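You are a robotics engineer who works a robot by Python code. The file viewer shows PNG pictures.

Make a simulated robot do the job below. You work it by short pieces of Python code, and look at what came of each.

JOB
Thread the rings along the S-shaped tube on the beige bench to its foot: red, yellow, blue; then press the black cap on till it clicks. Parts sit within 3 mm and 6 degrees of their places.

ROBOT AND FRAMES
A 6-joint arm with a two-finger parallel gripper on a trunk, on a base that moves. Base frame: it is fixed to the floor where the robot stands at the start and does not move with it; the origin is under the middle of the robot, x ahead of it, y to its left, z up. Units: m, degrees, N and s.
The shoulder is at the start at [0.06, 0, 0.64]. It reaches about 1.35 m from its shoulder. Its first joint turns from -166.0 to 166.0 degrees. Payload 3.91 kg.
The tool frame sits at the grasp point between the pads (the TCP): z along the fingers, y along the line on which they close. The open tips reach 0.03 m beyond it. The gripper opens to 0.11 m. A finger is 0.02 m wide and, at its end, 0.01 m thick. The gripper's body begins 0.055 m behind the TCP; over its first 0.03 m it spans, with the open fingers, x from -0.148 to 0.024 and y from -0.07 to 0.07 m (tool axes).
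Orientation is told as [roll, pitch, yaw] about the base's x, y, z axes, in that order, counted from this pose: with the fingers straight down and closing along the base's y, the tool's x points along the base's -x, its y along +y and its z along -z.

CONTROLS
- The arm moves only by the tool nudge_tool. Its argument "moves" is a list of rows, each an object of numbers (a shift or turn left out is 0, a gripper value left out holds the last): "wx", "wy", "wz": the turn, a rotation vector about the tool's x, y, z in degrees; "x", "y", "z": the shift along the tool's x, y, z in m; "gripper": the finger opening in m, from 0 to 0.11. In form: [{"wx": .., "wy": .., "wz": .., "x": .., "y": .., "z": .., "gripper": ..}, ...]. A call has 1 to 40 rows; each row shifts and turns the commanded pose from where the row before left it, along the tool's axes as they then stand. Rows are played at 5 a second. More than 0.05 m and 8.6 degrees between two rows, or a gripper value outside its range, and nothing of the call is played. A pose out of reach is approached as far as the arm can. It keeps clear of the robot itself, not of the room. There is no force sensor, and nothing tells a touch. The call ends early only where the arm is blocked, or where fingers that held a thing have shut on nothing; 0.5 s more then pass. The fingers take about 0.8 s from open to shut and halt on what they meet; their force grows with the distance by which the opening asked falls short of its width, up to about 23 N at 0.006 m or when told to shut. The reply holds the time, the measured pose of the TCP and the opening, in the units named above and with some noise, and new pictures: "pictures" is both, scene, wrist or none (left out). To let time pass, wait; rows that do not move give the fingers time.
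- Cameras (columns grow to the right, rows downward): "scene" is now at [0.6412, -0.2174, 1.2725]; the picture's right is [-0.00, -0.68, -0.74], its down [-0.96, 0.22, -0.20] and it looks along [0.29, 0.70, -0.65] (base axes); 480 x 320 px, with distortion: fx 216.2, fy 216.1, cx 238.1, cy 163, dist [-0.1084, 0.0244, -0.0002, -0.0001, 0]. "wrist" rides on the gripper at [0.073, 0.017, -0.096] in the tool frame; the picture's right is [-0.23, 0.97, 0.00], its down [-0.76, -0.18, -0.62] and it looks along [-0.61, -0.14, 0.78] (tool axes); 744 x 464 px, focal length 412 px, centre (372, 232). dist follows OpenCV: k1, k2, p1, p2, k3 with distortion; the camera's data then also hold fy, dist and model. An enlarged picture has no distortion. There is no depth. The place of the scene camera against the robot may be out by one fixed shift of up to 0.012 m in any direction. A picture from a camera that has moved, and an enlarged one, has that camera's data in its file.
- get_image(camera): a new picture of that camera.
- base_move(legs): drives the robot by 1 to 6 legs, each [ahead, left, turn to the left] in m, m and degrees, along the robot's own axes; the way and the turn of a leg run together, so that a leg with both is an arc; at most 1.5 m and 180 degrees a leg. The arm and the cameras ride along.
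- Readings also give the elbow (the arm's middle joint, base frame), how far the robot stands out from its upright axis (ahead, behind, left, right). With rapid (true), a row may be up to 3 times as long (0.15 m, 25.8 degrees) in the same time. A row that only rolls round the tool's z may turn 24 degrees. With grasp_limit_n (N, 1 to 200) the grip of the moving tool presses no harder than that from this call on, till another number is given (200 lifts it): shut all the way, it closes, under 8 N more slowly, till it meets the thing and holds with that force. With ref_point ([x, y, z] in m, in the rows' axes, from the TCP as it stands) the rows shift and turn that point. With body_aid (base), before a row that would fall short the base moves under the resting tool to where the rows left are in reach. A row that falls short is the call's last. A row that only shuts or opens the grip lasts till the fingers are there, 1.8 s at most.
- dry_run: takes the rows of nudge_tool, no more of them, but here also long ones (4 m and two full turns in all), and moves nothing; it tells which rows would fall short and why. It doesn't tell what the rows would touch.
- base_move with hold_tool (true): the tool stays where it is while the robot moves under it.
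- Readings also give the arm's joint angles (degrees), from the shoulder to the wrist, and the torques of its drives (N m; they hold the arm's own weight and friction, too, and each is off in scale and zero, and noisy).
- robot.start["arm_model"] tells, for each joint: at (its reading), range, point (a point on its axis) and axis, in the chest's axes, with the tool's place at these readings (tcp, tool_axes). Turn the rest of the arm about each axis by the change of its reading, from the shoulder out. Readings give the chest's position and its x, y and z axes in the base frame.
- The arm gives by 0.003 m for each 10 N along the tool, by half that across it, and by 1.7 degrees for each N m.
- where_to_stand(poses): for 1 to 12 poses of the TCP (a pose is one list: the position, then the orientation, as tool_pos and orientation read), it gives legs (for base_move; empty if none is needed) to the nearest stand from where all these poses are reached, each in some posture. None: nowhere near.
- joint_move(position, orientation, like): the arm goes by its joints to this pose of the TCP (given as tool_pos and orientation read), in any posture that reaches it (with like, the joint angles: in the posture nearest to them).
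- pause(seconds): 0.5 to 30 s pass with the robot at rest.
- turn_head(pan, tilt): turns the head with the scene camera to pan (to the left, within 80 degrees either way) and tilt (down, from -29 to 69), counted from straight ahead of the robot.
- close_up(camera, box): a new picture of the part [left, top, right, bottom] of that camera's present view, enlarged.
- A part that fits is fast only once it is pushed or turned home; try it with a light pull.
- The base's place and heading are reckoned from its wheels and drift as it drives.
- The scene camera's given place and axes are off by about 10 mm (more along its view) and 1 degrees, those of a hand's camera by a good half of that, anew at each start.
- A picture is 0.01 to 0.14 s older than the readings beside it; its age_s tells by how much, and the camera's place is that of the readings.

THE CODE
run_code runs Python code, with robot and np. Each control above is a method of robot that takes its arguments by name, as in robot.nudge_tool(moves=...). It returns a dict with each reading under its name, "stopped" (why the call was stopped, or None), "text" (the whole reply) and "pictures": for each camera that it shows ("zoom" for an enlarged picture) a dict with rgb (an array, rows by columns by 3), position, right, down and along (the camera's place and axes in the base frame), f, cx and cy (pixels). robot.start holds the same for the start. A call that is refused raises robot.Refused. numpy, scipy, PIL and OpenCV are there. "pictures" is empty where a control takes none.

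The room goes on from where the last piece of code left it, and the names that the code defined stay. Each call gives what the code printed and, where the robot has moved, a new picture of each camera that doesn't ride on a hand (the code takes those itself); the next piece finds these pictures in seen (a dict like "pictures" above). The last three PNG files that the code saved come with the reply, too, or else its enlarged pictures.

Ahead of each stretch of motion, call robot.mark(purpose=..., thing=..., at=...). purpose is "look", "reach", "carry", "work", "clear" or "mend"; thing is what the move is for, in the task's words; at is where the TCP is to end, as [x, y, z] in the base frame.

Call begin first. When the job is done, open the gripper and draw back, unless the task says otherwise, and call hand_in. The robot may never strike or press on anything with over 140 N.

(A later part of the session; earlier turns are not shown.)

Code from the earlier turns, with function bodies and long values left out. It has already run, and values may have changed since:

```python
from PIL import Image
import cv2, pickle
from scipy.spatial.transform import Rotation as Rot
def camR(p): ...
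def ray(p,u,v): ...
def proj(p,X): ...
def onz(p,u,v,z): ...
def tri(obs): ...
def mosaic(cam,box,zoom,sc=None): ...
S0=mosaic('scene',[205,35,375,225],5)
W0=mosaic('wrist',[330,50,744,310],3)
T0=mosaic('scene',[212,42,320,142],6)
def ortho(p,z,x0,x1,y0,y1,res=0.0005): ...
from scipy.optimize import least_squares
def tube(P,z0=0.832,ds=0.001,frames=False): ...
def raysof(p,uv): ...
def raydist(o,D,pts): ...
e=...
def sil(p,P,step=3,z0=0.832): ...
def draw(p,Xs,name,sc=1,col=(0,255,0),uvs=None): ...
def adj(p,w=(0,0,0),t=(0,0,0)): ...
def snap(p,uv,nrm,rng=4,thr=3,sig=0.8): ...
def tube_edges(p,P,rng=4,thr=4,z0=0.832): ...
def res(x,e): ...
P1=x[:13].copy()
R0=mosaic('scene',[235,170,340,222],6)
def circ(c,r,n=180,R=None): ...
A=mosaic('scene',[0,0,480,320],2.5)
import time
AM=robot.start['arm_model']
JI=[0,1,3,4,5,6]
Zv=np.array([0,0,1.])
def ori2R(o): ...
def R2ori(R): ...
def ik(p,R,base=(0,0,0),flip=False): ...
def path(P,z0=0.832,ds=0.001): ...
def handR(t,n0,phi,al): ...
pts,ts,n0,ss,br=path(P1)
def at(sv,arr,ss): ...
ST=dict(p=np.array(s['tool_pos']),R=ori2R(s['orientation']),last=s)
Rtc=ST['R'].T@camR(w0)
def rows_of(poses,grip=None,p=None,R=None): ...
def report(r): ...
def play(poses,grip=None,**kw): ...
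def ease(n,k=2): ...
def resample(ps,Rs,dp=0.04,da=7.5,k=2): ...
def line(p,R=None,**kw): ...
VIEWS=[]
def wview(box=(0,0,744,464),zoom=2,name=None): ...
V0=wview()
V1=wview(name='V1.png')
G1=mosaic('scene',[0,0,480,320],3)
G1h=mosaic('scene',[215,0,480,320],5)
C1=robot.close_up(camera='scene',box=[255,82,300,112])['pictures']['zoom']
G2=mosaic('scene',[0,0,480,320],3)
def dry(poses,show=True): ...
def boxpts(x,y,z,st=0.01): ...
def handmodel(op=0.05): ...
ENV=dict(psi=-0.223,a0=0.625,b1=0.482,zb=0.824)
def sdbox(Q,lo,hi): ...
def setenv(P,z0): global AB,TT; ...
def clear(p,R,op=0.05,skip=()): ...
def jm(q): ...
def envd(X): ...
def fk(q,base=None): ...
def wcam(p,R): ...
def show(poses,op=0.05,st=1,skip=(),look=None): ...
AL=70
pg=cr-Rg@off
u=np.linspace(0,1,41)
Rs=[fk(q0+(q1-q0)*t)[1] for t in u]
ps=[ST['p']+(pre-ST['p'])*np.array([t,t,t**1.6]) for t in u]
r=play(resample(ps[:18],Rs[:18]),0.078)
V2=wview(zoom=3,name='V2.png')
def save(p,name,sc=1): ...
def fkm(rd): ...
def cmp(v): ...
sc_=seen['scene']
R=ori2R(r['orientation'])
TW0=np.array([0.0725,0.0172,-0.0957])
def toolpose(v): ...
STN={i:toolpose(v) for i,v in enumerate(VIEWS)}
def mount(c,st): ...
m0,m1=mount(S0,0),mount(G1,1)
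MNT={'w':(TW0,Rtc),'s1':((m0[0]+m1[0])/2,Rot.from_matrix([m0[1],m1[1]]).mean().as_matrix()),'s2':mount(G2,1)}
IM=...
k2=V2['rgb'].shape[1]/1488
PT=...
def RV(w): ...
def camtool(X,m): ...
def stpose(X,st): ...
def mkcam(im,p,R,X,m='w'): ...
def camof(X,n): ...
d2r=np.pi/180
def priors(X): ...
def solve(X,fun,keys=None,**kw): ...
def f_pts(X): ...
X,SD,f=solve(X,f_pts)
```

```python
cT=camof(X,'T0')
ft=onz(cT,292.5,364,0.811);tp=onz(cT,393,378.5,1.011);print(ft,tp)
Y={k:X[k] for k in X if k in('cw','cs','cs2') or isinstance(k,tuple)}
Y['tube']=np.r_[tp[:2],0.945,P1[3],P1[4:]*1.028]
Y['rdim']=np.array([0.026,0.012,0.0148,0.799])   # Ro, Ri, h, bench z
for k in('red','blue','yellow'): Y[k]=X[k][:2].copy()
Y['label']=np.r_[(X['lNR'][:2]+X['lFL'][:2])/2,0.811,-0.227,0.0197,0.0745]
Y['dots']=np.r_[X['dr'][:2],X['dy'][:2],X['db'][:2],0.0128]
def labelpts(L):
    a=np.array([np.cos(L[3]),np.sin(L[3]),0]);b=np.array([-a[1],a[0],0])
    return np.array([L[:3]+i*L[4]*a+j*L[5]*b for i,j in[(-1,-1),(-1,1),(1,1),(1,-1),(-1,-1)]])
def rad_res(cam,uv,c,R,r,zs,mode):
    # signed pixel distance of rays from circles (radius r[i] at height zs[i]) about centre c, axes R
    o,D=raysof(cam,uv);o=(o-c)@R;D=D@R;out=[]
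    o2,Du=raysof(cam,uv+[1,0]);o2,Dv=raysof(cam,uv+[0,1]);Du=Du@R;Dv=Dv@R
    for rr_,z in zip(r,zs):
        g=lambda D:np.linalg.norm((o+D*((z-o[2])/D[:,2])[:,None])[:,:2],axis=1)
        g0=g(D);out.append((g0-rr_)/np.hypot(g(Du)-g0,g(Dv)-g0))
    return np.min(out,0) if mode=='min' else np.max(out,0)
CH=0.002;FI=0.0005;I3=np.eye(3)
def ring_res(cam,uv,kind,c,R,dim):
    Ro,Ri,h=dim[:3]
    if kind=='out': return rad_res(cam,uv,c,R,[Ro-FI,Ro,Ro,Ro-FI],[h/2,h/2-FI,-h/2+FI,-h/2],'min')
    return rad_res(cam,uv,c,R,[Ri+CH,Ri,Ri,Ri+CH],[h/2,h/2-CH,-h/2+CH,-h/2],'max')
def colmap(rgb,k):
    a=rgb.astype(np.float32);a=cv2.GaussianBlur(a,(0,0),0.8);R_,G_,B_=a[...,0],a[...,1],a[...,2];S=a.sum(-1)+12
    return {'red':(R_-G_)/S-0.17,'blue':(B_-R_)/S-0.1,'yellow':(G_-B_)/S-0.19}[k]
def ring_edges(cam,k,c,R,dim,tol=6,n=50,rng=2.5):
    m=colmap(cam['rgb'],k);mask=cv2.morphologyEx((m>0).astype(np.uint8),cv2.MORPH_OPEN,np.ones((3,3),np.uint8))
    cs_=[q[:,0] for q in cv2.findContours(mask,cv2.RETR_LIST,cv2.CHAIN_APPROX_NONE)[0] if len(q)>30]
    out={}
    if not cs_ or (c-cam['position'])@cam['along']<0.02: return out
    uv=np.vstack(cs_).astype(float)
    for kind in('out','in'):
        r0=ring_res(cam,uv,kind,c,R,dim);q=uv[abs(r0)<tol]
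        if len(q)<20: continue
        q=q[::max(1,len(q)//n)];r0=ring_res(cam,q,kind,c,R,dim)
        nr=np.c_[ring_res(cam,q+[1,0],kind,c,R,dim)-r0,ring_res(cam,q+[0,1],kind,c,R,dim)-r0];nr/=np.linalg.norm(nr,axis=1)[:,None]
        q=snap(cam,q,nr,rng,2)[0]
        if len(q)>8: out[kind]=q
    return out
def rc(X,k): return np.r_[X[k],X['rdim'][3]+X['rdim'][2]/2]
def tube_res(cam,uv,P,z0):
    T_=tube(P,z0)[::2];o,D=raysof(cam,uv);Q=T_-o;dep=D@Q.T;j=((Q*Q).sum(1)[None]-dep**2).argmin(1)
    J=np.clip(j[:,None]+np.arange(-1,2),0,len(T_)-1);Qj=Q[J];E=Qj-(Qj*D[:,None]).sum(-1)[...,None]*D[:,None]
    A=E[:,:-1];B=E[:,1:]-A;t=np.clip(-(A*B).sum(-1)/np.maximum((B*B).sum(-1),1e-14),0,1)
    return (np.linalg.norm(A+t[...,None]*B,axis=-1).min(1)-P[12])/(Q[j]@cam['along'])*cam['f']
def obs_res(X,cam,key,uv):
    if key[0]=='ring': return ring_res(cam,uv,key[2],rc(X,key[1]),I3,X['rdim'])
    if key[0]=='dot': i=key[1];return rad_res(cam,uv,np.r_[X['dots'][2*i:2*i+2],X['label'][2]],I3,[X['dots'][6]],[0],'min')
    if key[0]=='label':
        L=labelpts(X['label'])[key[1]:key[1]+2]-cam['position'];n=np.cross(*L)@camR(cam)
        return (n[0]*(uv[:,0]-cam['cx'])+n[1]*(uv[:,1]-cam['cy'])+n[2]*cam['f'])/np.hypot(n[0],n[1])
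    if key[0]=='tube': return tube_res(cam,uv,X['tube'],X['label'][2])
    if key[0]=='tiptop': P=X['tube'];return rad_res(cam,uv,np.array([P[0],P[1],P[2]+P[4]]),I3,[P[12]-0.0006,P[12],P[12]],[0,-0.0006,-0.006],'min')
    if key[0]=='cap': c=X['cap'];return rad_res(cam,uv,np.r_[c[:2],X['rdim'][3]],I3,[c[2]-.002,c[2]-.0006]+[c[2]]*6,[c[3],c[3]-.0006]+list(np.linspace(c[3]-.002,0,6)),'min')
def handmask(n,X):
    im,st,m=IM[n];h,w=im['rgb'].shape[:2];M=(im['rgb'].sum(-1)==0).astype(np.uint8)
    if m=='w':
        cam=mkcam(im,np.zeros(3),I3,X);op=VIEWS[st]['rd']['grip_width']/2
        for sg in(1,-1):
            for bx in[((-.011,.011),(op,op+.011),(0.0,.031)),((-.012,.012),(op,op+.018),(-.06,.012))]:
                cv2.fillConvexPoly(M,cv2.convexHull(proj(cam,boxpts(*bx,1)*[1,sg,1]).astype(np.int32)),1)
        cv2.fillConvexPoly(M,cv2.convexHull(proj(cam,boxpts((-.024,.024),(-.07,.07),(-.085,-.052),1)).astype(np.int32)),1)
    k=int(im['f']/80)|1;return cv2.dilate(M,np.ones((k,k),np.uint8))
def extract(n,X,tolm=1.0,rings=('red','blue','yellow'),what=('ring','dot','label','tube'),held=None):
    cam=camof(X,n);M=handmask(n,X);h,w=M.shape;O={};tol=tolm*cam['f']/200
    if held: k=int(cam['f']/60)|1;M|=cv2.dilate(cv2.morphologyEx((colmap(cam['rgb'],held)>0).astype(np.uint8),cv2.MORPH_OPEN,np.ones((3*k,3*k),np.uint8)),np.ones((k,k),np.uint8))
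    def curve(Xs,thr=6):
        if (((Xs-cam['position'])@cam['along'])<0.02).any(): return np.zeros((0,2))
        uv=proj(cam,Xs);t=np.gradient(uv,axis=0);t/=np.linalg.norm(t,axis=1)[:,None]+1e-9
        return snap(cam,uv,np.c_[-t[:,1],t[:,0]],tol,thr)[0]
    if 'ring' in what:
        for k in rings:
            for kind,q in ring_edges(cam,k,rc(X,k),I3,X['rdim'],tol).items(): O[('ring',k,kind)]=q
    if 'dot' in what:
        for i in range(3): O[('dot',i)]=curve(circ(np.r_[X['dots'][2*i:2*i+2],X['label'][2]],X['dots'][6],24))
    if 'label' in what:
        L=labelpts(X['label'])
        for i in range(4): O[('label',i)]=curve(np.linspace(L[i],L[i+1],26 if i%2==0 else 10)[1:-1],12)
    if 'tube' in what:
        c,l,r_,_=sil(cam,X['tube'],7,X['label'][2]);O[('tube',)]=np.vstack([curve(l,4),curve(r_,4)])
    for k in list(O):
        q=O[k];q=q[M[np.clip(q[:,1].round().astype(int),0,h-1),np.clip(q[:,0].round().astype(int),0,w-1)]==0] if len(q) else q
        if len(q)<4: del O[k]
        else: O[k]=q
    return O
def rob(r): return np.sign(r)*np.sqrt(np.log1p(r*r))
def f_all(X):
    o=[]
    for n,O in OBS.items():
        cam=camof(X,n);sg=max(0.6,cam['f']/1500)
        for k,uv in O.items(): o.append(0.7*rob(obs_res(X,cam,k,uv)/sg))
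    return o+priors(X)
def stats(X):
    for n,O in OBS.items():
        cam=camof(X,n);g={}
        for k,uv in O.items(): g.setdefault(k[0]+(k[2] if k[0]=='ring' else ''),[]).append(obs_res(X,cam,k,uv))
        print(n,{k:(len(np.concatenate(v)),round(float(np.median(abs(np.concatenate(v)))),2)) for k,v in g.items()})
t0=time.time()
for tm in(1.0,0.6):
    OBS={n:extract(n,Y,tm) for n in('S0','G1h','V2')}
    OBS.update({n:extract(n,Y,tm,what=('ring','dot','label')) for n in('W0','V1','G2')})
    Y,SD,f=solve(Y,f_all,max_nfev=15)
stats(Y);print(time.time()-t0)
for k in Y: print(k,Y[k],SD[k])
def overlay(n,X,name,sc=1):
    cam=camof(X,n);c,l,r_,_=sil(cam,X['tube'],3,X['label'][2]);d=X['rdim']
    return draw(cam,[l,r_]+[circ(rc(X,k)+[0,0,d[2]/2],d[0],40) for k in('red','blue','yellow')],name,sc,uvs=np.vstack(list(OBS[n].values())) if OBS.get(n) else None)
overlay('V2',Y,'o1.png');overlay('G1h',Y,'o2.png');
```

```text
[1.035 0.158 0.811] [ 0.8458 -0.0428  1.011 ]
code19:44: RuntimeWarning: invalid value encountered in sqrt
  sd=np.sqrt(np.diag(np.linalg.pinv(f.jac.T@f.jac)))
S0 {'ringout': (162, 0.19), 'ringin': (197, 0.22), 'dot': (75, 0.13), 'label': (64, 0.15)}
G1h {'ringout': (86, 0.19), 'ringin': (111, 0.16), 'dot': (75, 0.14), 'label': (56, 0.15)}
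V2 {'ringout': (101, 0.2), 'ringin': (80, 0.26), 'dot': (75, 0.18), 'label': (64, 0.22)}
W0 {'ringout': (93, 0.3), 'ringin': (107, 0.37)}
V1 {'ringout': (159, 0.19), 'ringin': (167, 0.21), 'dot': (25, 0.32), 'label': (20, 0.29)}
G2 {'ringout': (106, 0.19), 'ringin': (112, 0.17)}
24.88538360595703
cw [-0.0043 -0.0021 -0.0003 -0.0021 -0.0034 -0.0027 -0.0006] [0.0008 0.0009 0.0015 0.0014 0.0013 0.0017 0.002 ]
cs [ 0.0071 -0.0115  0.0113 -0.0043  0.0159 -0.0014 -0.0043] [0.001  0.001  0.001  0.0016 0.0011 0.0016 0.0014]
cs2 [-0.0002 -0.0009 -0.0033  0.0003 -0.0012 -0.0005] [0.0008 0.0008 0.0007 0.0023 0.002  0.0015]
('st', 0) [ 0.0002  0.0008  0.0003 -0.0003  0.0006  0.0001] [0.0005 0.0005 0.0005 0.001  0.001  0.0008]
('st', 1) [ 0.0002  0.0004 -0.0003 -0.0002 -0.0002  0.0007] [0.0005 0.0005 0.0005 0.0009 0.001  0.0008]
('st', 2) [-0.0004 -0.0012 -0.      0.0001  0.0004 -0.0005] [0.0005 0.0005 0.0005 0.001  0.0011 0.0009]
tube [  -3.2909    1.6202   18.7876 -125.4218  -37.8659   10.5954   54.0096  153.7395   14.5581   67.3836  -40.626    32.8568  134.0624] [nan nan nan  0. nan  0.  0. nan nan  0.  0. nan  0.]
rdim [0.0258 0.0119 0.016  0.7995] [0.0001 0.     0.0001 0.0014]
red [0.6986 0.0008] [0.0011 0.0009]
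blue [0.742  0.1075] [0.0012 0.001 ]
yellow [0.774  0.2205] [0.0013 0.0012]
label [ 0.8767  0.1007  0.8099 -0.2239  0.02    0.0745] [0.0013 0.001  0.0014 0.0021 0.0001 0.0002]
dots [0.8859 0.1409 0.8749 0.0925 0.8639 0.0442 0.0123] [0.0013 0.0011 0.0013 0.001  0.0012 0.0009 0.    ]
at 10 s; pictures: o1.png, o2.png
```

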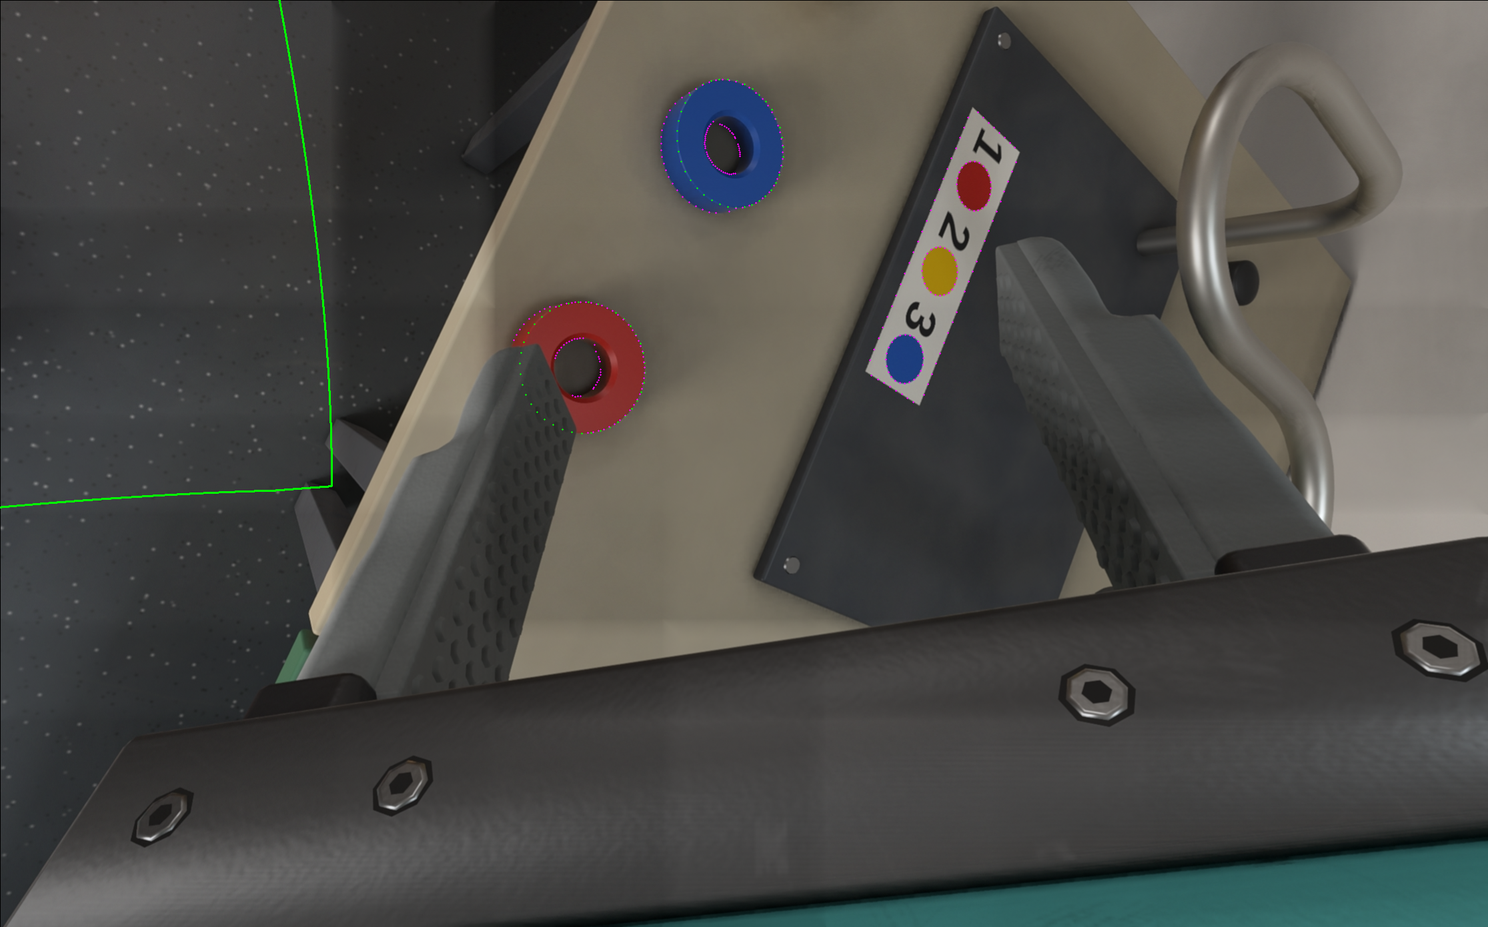

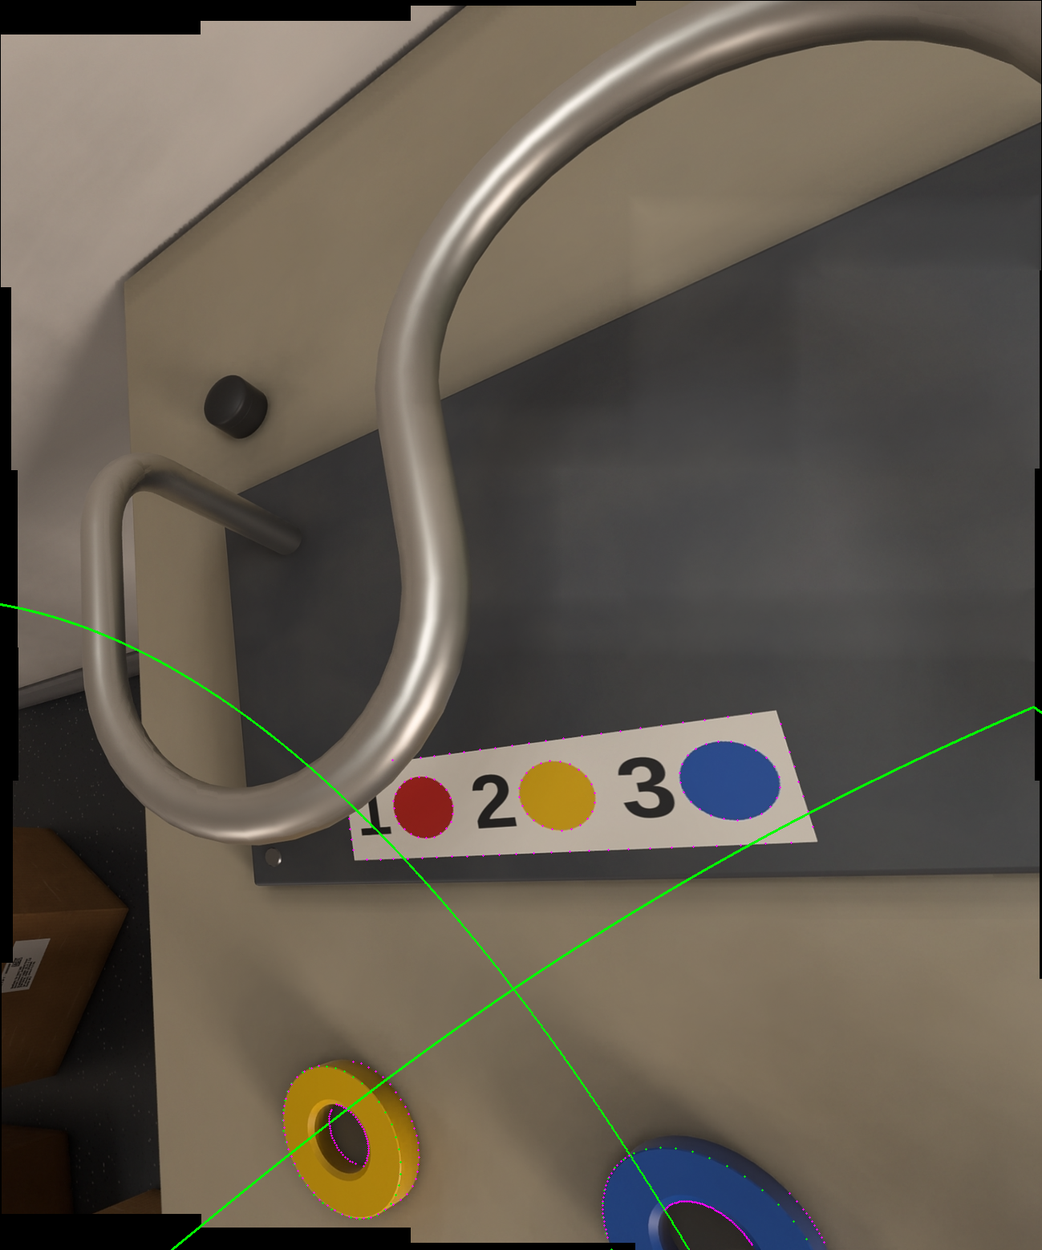

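```python
cT=camof(Y,'T0');tp=onz(cT,393,378.5,1.011);ft=onz(cT,292.5,364,0.81);print(tp,ft)
PN=np.r_[tp[:2],0.945,-0.2235,0.0665,0.04,0.05,0.06,0.039,0.06,0.05,0.04,0.008]
Y['tube']=PN.copy()
tprior=lambda X:(X['tube']-PN)/np.r_[.02,.02,.02,.05,[.005]*8,.001]
Y,_,f=solve(Y,lambda X:[rob(tube_res(cT,e,X['tube'],0.81)/3),tprior(X),proj(cT,tube(X['tube'],0.81)[[0,-1]])-[[393,378.5],[292.5,364]]],['tube']);print(Y['tube'])
def snapres(cam,X,key,q,rng=3,thr=2):
    q=np.array(q,float);r0=obs_res(X,cam,key,q);nr=np.c_[obs_res(X,cam,key,q+[1,0])-r0,obs_res(X,cam,key,q+[0,1])-r0];nr/=np.linalg.norm(nr,axis=1)[:,None]
    return snap(cam,q,nr,rng,thr)[0]
cC=camof(Y,'C1');Y['cap']=np.r_[onz(cC,208,145,0.825)[:2],0.0145,0.025]
capuv=np.array([(292,335),(305,280),(340,220),(390,165),(460,141),(515,162),(560,195),(620,238),(660,280),(665,330),(645,395),(600,465),(550,503),(495,515),(440,485),(380,447),(320,405),(300,375)])/2-.25
def f_all2(X): return f_all(X)+[tprior(X),(X['rdim'][:3]-[.026,.012,.016])/2e-4]
for tm in(1.3,0.6):
    OBS={n:extract(n,Y,tm) for n in('S0','G1h','V2')}
    OBS.update({n:extract(n,Y,tm,what=('ring','dot','label')) for n in('W0','V1')})
    OBS['T0']=extract('T0',Y,0.6,what=('tube',));OBS['T0'][('tiptop',)]=snapres(camof(Y,'T0'),Y,('tiptop',),np.array([(741,790),(740,770),(745,748),(757,728),(775,712),(795,704),(815,707)])/2-.25)
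    OBS['C1']={('cap',):snapres(camof(Y,'C1'),Y,('cap',),capuv)}
    Y,SD,f=solve(Y,f_all2,max_nfev=15)
stats(Y)
for k in Y: print(k,Y[k],SD[k])
print(camtool(Y,'w'))
overlay('V2',Y,'o1.png');
# fingers as the calibrated wrist camera should see them
cam=mkcam(V2,np.zeros(3),I3,Y);h_=0.0776/2
fl=[np.linspace([x,sg*h_,-.03],[x,sg*h_,.03],31) for x in(-.01,.01) for sg in(1,-1)]+[np.linspace([-.01,sg*h_,.03],[.01,sg*h_,.03],11) for sg in(1,-1)]
save(draw(cam,fl,None)[300:1000,600:1800],'o2.png')
```

```text
[ 0.8442 -0.0442  1.011 ] [1.0337 0.1571 0.81  ]
[ 0.8443 -0.0441  0.9431 -0.2199  0.0677  0.0403  0.0496  0.0597  0.0403  0.0592  0.0501  0.0411  0.0077]
S0 {'ringout': (162, 0.18), 'ringin': (197, 0.24), 'dot': (75, 0.14), 'label': (64, 0.15), 'tube': (184, 0.16)}
G1h {'ringout': (86, 0.19), 'ringin': (111, 0.15), 'dot': (75, 0.16), 'label': (55, 0.16), 'tube': (143, 0.22)}
V2 {'ringout': (101, 0.18), 'ringin': (86, 0.24), 'dot': (75, 0.19), 'label': (62, 0.18), 'tube': (105, 0.21)}
W0 {'ringout': (94, 0.28), 'ringin': (107, 0.34), 'dot': (6, 0.9), 'label': (5, 0.26)}
V1 {'ringout': (161, 0.2), 'ringin': (167, 0.21), 'dot': (25, 0.2), 'label': (20, 0.27)}
T0 {'tube': (174, 0.21), 'tiptop': (7, 0.09)}
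C1 {'cap': (12, 0.14)}
cw [-0.0028 -0.0008 -0.0023 -0.0018 -0.0043 -0.0004  0.0001] [0.0012 0.0008 0.0031 0.0011 0.0012 0.0018 0.0018]
cs [ 0.0047 -0.0124  0.0111 -0.0029  0.0159  0.0003 -0.0055] [0.0017 0.0017 0.0023 0.0018 0.0009 0.0015 0.0012]
cs2 [ 0. -0. -0.  0.  0.  0.] [0.001  0.001  0.001  0.0026 0.0026 0.0026]
('st', 0) [-0.0001  0.0001  0.0003 -0.0002  0.0008 -0.0001] [0.0005 0.0006 0.0005 0.0009 0.0009 0.0008]
('st', 1) [ 0.0001 -0.0002 -0.0002 -0.0006 -0.0009  0.0009] [0.0004 0.0005 0.0004 0.0008 0.0009 0.0008]
('st', 2) [-0.      0.0001 -0.0001  0.0007  0.0004 -0.0006] [0.0005 0.0006 0.0005 0.001  0.001  0.0009]
tube [ 0.8456 -0.0432  0.9455 -0.2327  0.0674  0.0398  0.0492  0.0596  0.0407  0.0596  0.0491  0.04    0.0079] [0.0022 0.0008 0.0022 0.0024 0.0003 0.0005 0.0004 0.0002 0.0003 0.0002 0.0003 0.0003 0.    ]
rdim [0.0259 0.0119 0.016  0.8014] [0.0001 0.     0.0001 0.0022]
red [0.6994 0.0014] [0.0024 0.0008]
blue [0.7431 0.1082] [0.0024 0.0009]
yellow [0.7753 0.2213] [0.0025 0.0011]
label [ 0.8781  0.1011  0.8116 -0.226   0.02    0.0747] [0.0023 0.001  0.0022 0.0022 0.0001 0.0002]
dots [0.8873 0.1414 0.8762 0.0929 0.865  0.0445 0.0123] [0.0024 0.001  0.0023 0.001  0.0023 0.0009 0.    ]
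cap [1.1295 0.1586 0.0149 0.022 ] [0.0025 0.0013 0.0003 0.0009]
(array([ 0.0752,  0.0149, -0.097 ]), array([[-0.2294, -0.7603, -0.6077],
       [ 0.9733, -0.177 , -0.1461],
       [ 0.0035, -0.625 ,  0.7806]]), np.float64(1.0001124939814459))
at 10 s; pictures: o1.png, o2.png
```

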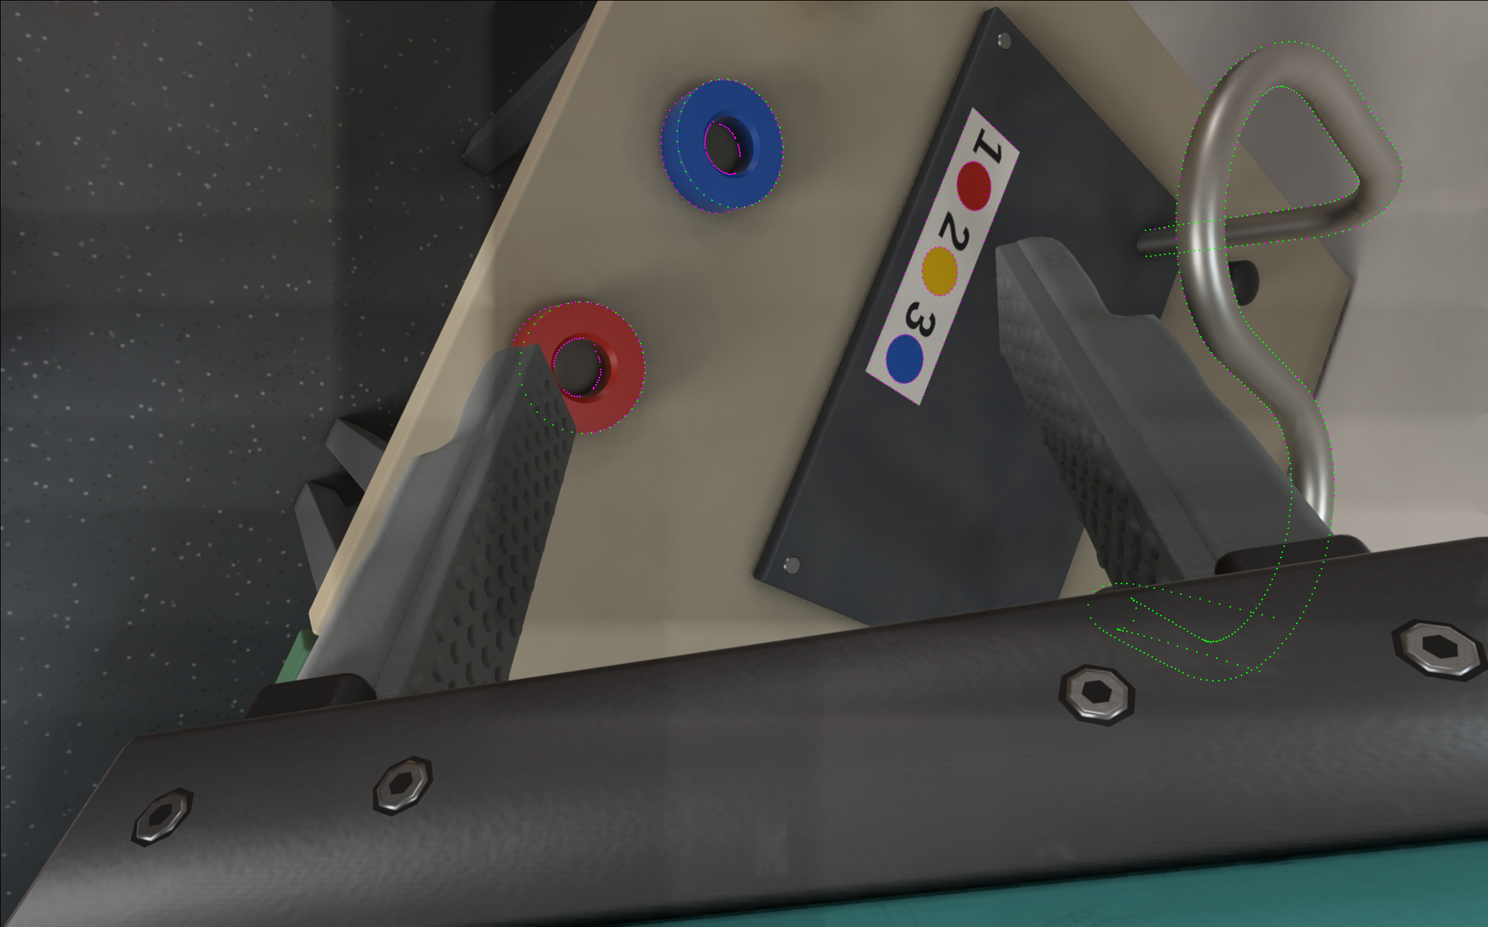

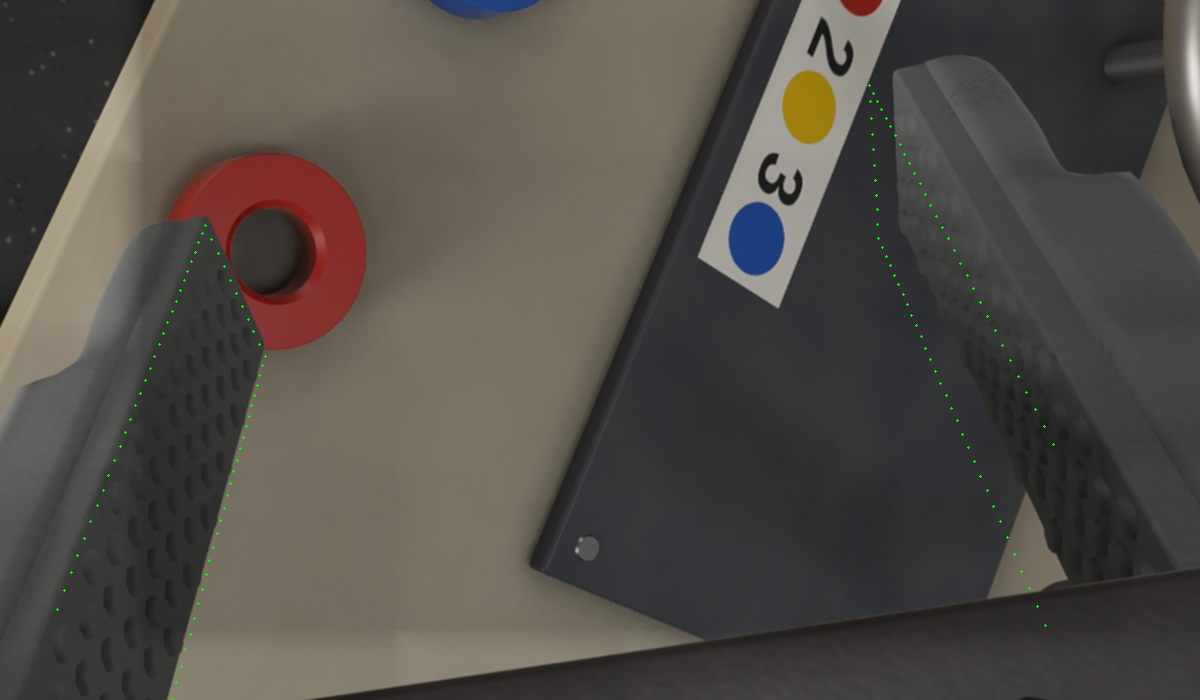

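```python
FING=[(V2,0.0776,np.array([(207,216),(264,346),(893,72),(900,228)])+[600,300]),(V1,0.1099,np.array([(454,361),(498,444),(1098,227),(1095,330)]))]
Y['fing']=np.array([0.01,0.001,0.03])
def fing_res(X):
    o=[(X['fing']-[.01,.001,.03])/[.0004,.002,.0005]];w,dl,z=X['fing']
    for im,op,uv in FING: o.append((proj(mkcam(im,np.zeros(3),I3,X),np.array([[sx*w,sy*(op/2+dl),z] for sy in(-1,1) for sx in(1,-1)]))-uv)/(im['f']/700))
    return o
def f_all2(X): return f_all(X)+[tprior(X),(X['rdim'][:3]-[.026,.012,.016])/2e-4]+fing_res(X)
Y,SD,f=solve(Y,f_all2,max_nfev=15)
for k in Y: print(k,Y[k],SD[k])
print(camtool(Y,'w')[0],[a.round(1).tolist() for a in fing_res(Y)])
ENV['psi']=Y['tube'][3];ENV['zb']=zb=Y['rdim'][3];setenv(Y['tube'],Y['label'][2]);a_,b_=AB[0],AB[1]
c1,cS,c2,cW=camof(Y,'V1'),camof(Y,'S0'),camof(Y,'G2'),camof(Y,'W0')
for nm,c,uv in [('NR',c1,(514,84)),('N',c1,(780,3)),('NL',cS,(101,841)),('FL',cS,(220,78)),('L',camof(Y,'G1'),(743,915))]: print('bench',nm,AB@onz(c,*uv,zb))
for uv in [(203,603),(704,586),(740,152)]: print('plate',AB@onz(cS,*uv,.811))
for u1,u0 in [((418,195),(559,158)),((598,543),(473,562)),((4,312),(39,161))]: print('white',AB@tri([(c1,*u1),(cW,*u0)])[0])
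IM['A']=(A,0,'s1');print('card',AB@tri([(camof(Y,'A'),1043,94),(cW,376,741)])[0])
print('foot',AB@tube(Y['tube'],.811)[-1],'tip',AB@tube(Y['tube'])[0],'cap',AB[:2,:2]@Y['cap'][:2],[AB@rc(Y,k) for k in('red','blue','yellow')])
save(V0,'V0.png')
```

```text
cw [-0.0042  0.0004 -0.0013 -0.0011 -0.0038 -0.003  -0.0007] [0.0002 0.0003 0.0011 0.0011 0.0011 0.0011 0.0017]
cs [ 0.0056 -0.0134  0.0105 -0.0054  0.0162 -0.0011 -0.0056] [0.0008 0.0006 0.0009 0.0012 0.0009 0.0011 0.0012]
cs2 [ 0. -0.  0. -0.  0. -0.] [0.001  0.001  0.001  0.0026 0.0026 0.0026]
('st', 0) [-0.0001 -0.0001  0.      0.0002  0.0008 -0.0001] [0.0005 0.0005 0.0005 0.0008 0.0009 0.0008]
('st', 1) [-0.0003  0.0001 -0.0006 -0.0005 -0.001   0.0009] [0.0004 0.0005 0.0004 0.0008 0.0009 0.0008]
('st', 2) [ 0.0004 -0.      0.0006  0.0009  0.0007 -0.0008] [0.0004 0.0005 0.0004 0.0009 0.001  0.0009]
tube [ 0.8457 -0.0442  0.945  -0.231   0.0674  0.0398  0.0491  0.0595  0.0408  0.0595  0.049   0.0399  0.0079] [0.0009 0.0005 0.0012 0.0021 0.0003 0.0005 0.0004 0.0001 0.0003 0.0001 0.0003 0.0003 0.    ]
rdim [0.0259 0.0119 0.016  0.8011] [0.0001 0.     0.0001 0.0013]
red [ 0.6992 -0.0001] [0.0008 0.0005]
blue [0.7426 0.1067] [0.0009 0.0006]
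yellow [0.7745 0.2199] [0.001  0.0008]
label [ 0.8776  0.1001  0.8113 -0.2232  0.02    0.0746] [0.001  0.0007 0.0013 0.0016 0.0001 0.0002]
dots [0.8867 0.1403 0.8757 0.0918 0.8647 0.0434 0.0123] [0.0011 0.0007 0.001  0.0006 0.001  0.0006 0.    ]
cap [1.1285 0.1581 0.0149 0.0219] [0.0016 0.001  0.0003 0.0009]
fing [0.0098 0.0011 0.0302] [0.0001 0.0004 0.0005]
[ 0.0739  0.0133 -0.097 ] [[-0.6, 0.0, 0.3], [[-0.2, -0.2], [0.3, -0.2], [0.1, 0.2], [0.0, -2.1]], [[-0.2, 0.3], [0.1, 1.3], [0.1, -0.2], [-0.6, 1.3]]]
bench NR [0.6356 0.0301 0.8011]
bench N [0.6346 0.1445 0.8011]
bench NL [0.6314 0.5024 0.8011]
bench FL [1.2302 0.5067 0.8011]
bench L [0.6415 0.5046 0.8011]
plate [0.8018 0.424  0.811 ]
plate [0.8034 0.1091 0.811 ]
plate [1.0098 0.1106 0.811 ]
white [ 0.6564 -0.0108  0.8444]
white [ 0.8543 -0.0096  0.8475]
white [ 0.6572 -0.2112  0.8465]
card [ 1.0218 -0.0292  0.8101]
foot [0.9702 0.3888 0.811 ] tip [0.8334 0.1506 1.0124] cap [1.0623 0.4123] [array([0.6807, 0.16  , 0.8091]), array([0.6985, 0.2739, 0.8091]), array([0.7036, 0.3914, 0.8091])]
at 10 s; pictures: V0.png
```

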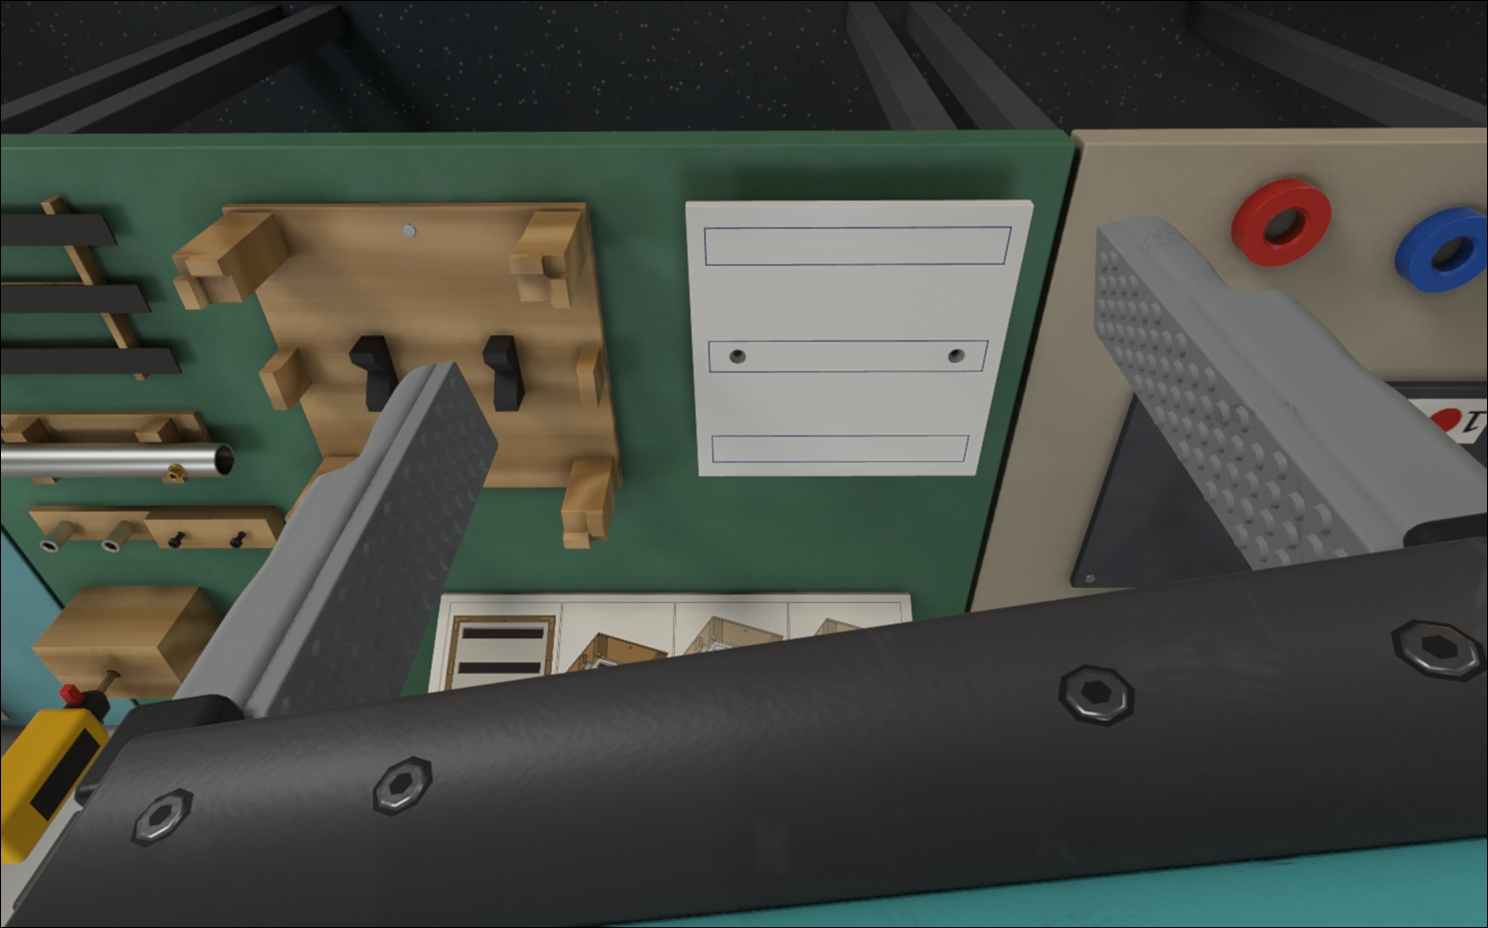

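```python
# room in the tube's frame: origin on the floor under the tip, a along the straights, b to the left
def setroom(X):
    global ORG,a_,b_,ZB,pts,ts,n0,ss,br
    ENV['psi']=X['tube'][3];setenv(X['tube'],X['label'][2]);a_,b_=AB[0],AB[1];ORG=np.r_[X['tube'][:2],0];ZB=X['rdim'][3]
    pts,ts,n0,ss,br=path(X['tube'],X['label'][2])
setroom(Y);ONB=['blue','yellow']
def sdcyl(X,c,r,h):
    d=np.stack([np.linalg.norm(X[...,:2]-c[:2],axis=-1)-r,X[...,2]-ZB-h],-1);return np.linalg.norm(np.maximum(d,0),axis=-1)+np.minimum(d.max(-1),0)
def envd(X):
    Q=(X-ORG)@AB.T+[0.8334,0.1506,0]
    d=dict(bench=sdbox(Q,(0.632,-2,0.6),(1.23,0.506,ZB)),plate=sdbox(Q,(0.80,0.108,0.7),(1.011,0.425,ZB+.010)),white=sdbox(Q,(0.654,-0.213,0.7),(0.857,-0.008,0.849)),card=sdbox(Q,(1.02,-0.5,0.7),(1.23,-0.025,1.0)),jig=sdbox(Q,(0.66,-0.6,0.7),(0.93,-0.26,0.9)),wall=1.23-Q[...,0],tube=TT.query(X)[0]-0.008,cap=sdcyl(X,Y['cap'],.015,.023))
    for k in ONB: d[k]=sdcyl(X,Y[k],.026,.016)
    return d
off=np.array([-0.0075,0,0.021])
Rg=handR(-Zv,a_,147,AL)[0];cr=rc(Y,'red');pg=cr-Rg@off
print('grasp',pg,ik(pg,Rg).round(0),clear(pg,Rg,0.078)[:5])
pre=pg+np.array([0,0,0.03])-0.022*Rg[:,2]
q0=ik(ST['p'],ST['R'])[0];q1=ik(pre,Rg)[0]
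Rs=[fk(q0+(q1-q0)*t)[1] for t in u]
ps=[ST['p']+(pre-ST['p'])*np.array([t**1.5,t,t**1.15]) for t in u]
P_=resample(ps,Rs);show(P_,0.078,2)
d=dry(P_+[(pg,Rg)])
if d['text'].startswith('every') and min(clear(p,R,0.078)[0][0] for p,R in P_)>25:
    robot.mark(purpose='reach',thing='red ring',at=pg.tolist())
    r=play(P_);V3=wview(zoom=3,name='V3.png');cmp(V3)
```

```text
grasp [ 0.6831 -0.0059  0.8233] [[  9.  -3. 136. 124.  33.  40.]] [(2.6, 'finger', 'bench'), (18.5, 'body', 'bench'), (27.3, 'body2', 'bench'), (46.4, 'finger', 'blue'), (52.8, 'neck', 'bench')]
0 [ 0.656 -0.018  1.027] [ 15.  -4. 105.  46.  74.  29.] jm 41.0 [(135.9, 'head', 'white'), (141.5, 'finger', 'tube')] 
2 [ 0.657 -0.017  1.009] [ 17.  -5. 110.  55.  70.  30.] jm 37.0 [(101.6, 'head', 'white'), (134.4, 'finger', 'tube')] 
4 [ 0.657 -0.017  0.986] [ 18.  -6. 116.  66.  64.  32.] jm 31.0 [(77.9, 'head', 'white'), (105.1, 'head', 'bench')] 
6 [ 0.658 -0.016  0.961] [ 18.  -6. 121.  77.  59.  34.] jm 26.0 [(65.6, 'head', 'white'), (77.1, 'neck', 'white')] 
8 [ 0.66  -0.015  0.936] [ 17.  -7. 126.  87.  53.  37.] jm 21.0 [(50.3, 'head', 'white'), (54.3, 'neck', 'white')] 
10 [ 0.661 -0.014  0.911] [ 16.  -7. 130.  97.  47.  41.] jm 17.0 [(56.5, 'head', 'white'), (60.5, 'neck', 'white')] 
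12 [ 0.662 -0.014  0.886] [ 13.  -7. 133. 106.  40.  45.] jm 14.0 [(58.2, 'finger', 'bench'), (64.3, 'head', 'bench')] 
14 [ 0.663 -0.013  0.865] [ 11.  -7. 135. 115.  33.  48.] jm 12.0 [(43.2, 'finger', 'bench'), (57.6, 'body', 'white')] 
15 [ 0.664 -0.013  0.861] [ 11.  -7. 135. 116.  32.  49.] jm 12.0 [(40.1, 'finger', 'bench'), (56.0, 'body', 'bench')] 
every row is in reach
t 13.3 stopped None pos [ 0.6645 -0.0138  0.8596] ori [0.5, 69.9, -159.7] grip 0.0776
   err mm [ 0.9 -0.9 -1.3] deg [-0.2   0.04  0.07] q [10.6, -7.4, 0.0, 135.7, 116.6, 32.0, 48.0] tau [-1.21, -13.48, 1.7, -17.33, 0.32, 0.6, 0.22]
13.3 cmd-read [-0.9  0.9  1.3] fk-read [-2.7  0.9  2. ] [-0.01 -0.27 -0.09] cam-read [-0.9  1.   0.3] [ 0.04 -0.13 -0.1 ] [0.0614, 0.0001, 0.6396] [0.0022, -0.0002, 1.0] [-0.0002, 0.0007, -0.1]
at 13 s; pictures: scene, V3.png
```

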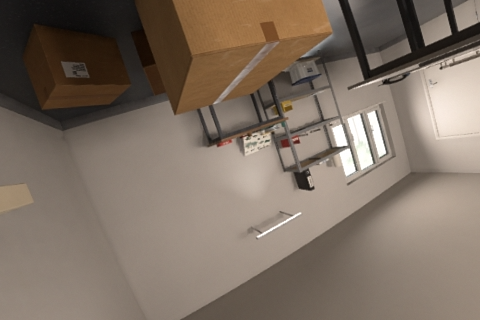

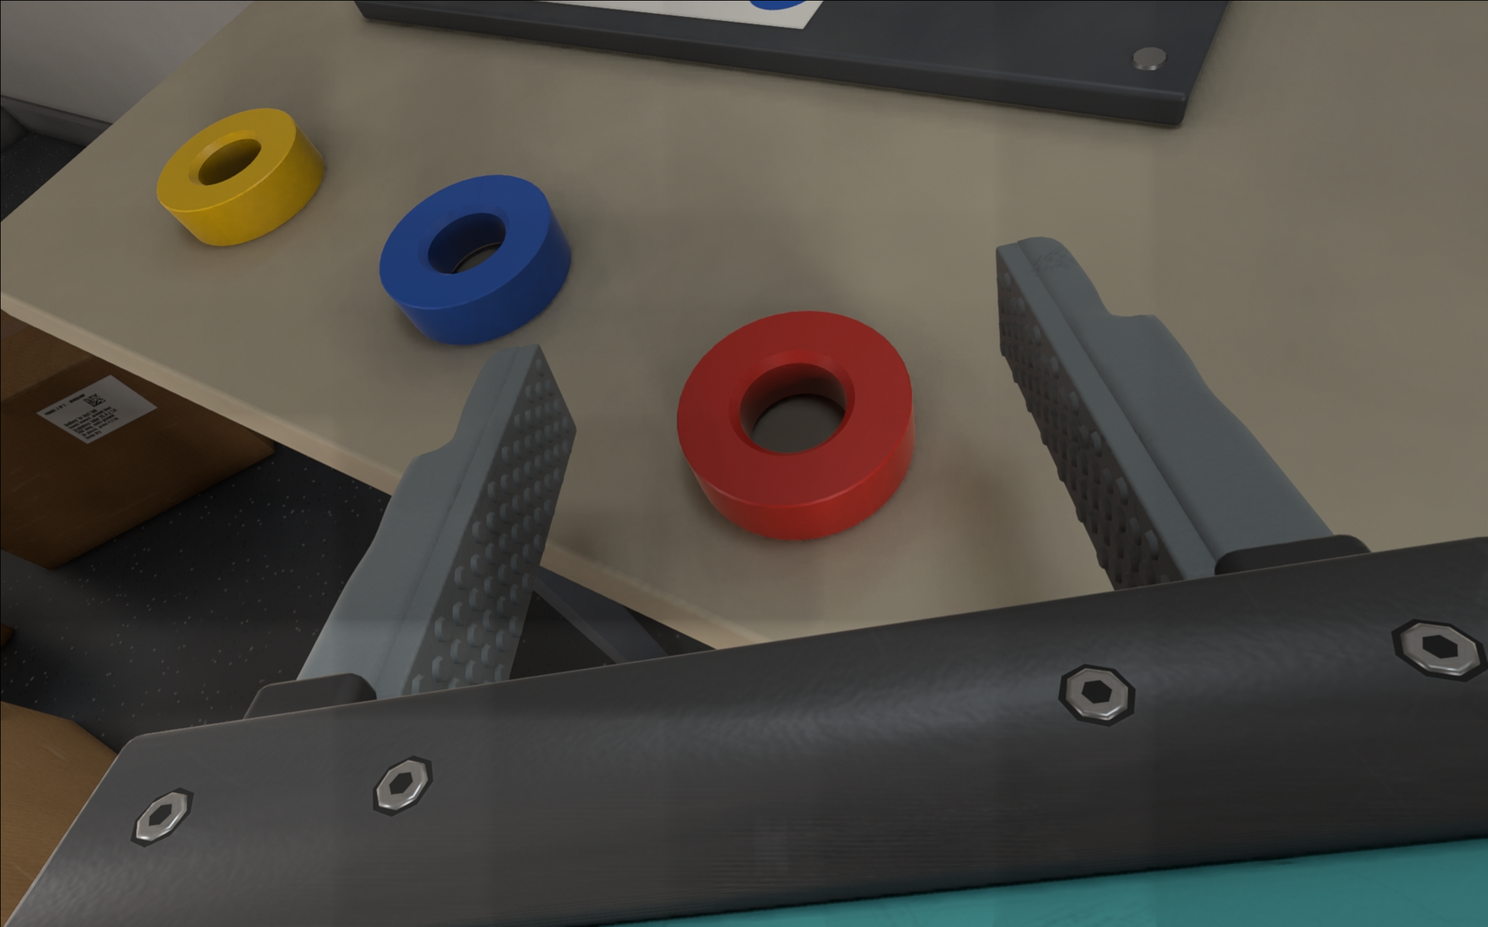

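```python
def addview(n,v,tms=(2.0,0.6),**kw):
    global Y
    i=[j for j,w in enumerate(VIEWS) if w is v][0];STN[i]=toolpose(v);IM[n]=(v,i,'w');Y[('st',i)]=np.zeros(6)
    for tm in tms:
        O=extract(n,Y,tm,**kw)
        Y,sd,f=solve(Y,lambda X:[rob(obs_res(X,camof(X,n),k,uv)/(tm*1.5)) for k,uv in O.items()]+[X[('st',i)]/np.r_[[.003]*3,[.2*d2r]*3]],[('st',i)])
    OBS[n]=O;print(n,'pose corr mm',(Y[('st',i)][:3]*1e3).round(1),'deg',np.degrees(Y[('st',i)][3:]).round(2),'sd',(sd[('st',i)][:3]*1e3).round(1),{k:len(q) for k,q in O.items()})
    return i
i=addview('V3',V3,what=('ring','label'))
Y,SD,f=solve(Y,f_all2,max_nfev=15)
for k in Y: print(k,Y[k],SD[k])
stats(Y)
p,R=stpose(Y,i);print('true-cmd',(p-ST['p'])*1e3,Rot.from_matrix(R@ST['R'].T).as_rotvec(degrees=True))
```

```text
V3 pose corr mm [-1.7 -0.4 -0.3] deg [ 0.04 -0.21 -0.05] sd [0.1 0.  0.1] {('ring', 'red', 'out'): 46, ('ring', 'red', 'in'): 47, ('ring', 'blue', 'out'): 47, ('ring', 'blue', 'in'): 44, ('ring', 'yellow', 'out'): 52, ('label', 0): 15}
cw [-0.0042  0.0009 -0.0019  0.0001 -0.0038 -0.0029 -0.0006] [0.0001 0.0003 0.001  0.0008 0.0008 0.001  0.0014]
cs [ 0.0052 -0.0136  0.0103 -0.006   0.0163 -0.0003 -0.0052] [0.0007 0.0005 0.0008 0.001  0.0008 0.001  0.0012]
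cs2 [ 0. -0. -0.  0. -0. -0.] [0.001  0.001  0.001  0.0026 0.0026 0.0026]
('st', 0) [ 0.0002 -0.0003  0.0001  0.0002  0.0002  0.    ] [0.0005 0.0005 0.0004 0.0008 0.0008 0.0007]
('st', 1) [ 0.      0.0001 -0.0006 -0.0006 -0.0013  0.0012] [0.0004 0.0004 0.0003 0.0008 0.0008 0.0007]
('st', 2) [ 0.0009  0.0003  0.0005  0.0004  0.0007 -0.0011] [0.0003 0.0004 0.0004 0.0008 0.0008 0.0008]
tube [ 0.8461 -0.0441  0.9453 -0.2314  0.0674  0.0397  0.049   0.0596  0.0408  0.0596  0.049   0.0398  0.008 ] [0.0008 0.0004 0.0009 0.002  0.0003 0.0005 0.0004 0.0001 0.0003 0.0001 0.0003 0.0003 0.    ]
rdim [0.0259 0.0119 0.0159 0.8015] [0.     0.     0.0001 0.001 ]
red [0.6994 0.0001] [0.0007 0.0004]
blue [0.7428 0.1069] [0.0007 0.0005]
yellow [0.7747 0.2202] [0.0008 0.0006]
label [ 0.8778  0.1003  0.8115 -0.2233  0.02    0.0747] [0.0008 0.0005 0.001  0.0014 0.     0.0001]
dots [0.8869 0.1405 0.8759 0.0921 0.8649 0.0436 0.0123] [0.0009 0.0006 0.0008 0.0005 0.0008 0.0005 0.    ]
cap [1.1285 0.1583 0.0149 0.0219] [0.0013 0.0008 0.0003 0.0009]
fing [0.0098 0.0011 0.0297] [0.0001 0.0003 0.0004]
('st', 3) [-0.001  -0.0001 -0.      0.0007 -0.0012 -0.0005] [0.0004 0.0004 0.0005 0.0009 0.001  0.0009]
S0 {'ringout': (162, 0.2), 'ringin': (197, 0.24), 'dot': (75, 0.14), 'label': (64, 0.14), 'tube': (184, 0.18)}
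G1h {'ringout': (86, 0.2), 'ringin': (111, 0.15), 'dot': (75, 0.17), 'label': (55, 0.17), 'tube': (143, 0.22)}
V2 {'ringout': (101, 0.16), 'ringin': (86, 0.27), 'dot': (75, 0.2), 'label': (62, 0.15), 'tube': (105, 0.23)}
W0 {'ringout': (94, 0.27), 'ringin': (107, 0.31), 'dot': (6, 0.74), 'label': (5, 0.31)}
V1 {'ringout': (161, 0.2), 'ringin': (167, 0.21), 'dot': (25, 0.22), 'label': (20, 0.24)}
T0 {'tube': (174, 0.21), 'tiptop': (7, 0.09)}
C1 {'cap': (12, 0.15)}
V3 {'ringout': (145, 0.27), 'ringin': (91, 0.32), 'label': (15, 0.19)}
true-cmd [-0.4628 -0.5776 -1.0761] [-0.1331 -0.099  -0.013 ]
at 13 s; pictures: none, as the robot has not moved
```

```python
setroom(Y);ST['p']=ST['p']+np.array([-0.3,-0.6,-0.9])*1e-3
cr=rc(Y,'red');pg=cr-Rg@off
robot.mark(purpose='reach',thing='red ring',at=pg.tolist())
P_=line(pg,Rg,dp=0.012);print(len(P_))
r=play(P_+[P_[-1]]*2,[0.068]*(len(P_)+1)+[0.0])
V4=wview(zoom=3,name='V4.png');cmp(V4)
```

```text
6
t 15.8 stopped None pos [ 0.6846 -0.0065  0.8239] ori [0.4, 70.0, -159.9] grip 0.0507
   err mm [ 1.4 -0.8  0.2] deg [-0.13 -0.05 -0.04] q [9.3, -3.2, 0.0, 136.1, 124.3, 33.5, 39.9] tau [-0.58, -16.03, 1.4, -15.46, 0.15, 0.54, 0.42]
15.8 cmd-read [-1.4  0.8 -0.2] fk-read [-3.4  0.5  2.4] [ 0.   -0.12  0.03] cam-read [-0.5  0.3  0.7] [-0.01 -0.    0.07] [0.0616, 0.0001, 0.6396] [0.0024, -0.0002, 1.0] [-0.0002, 0.0007, -0.1]
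at 16 s; pictures: scene, V4.png
```

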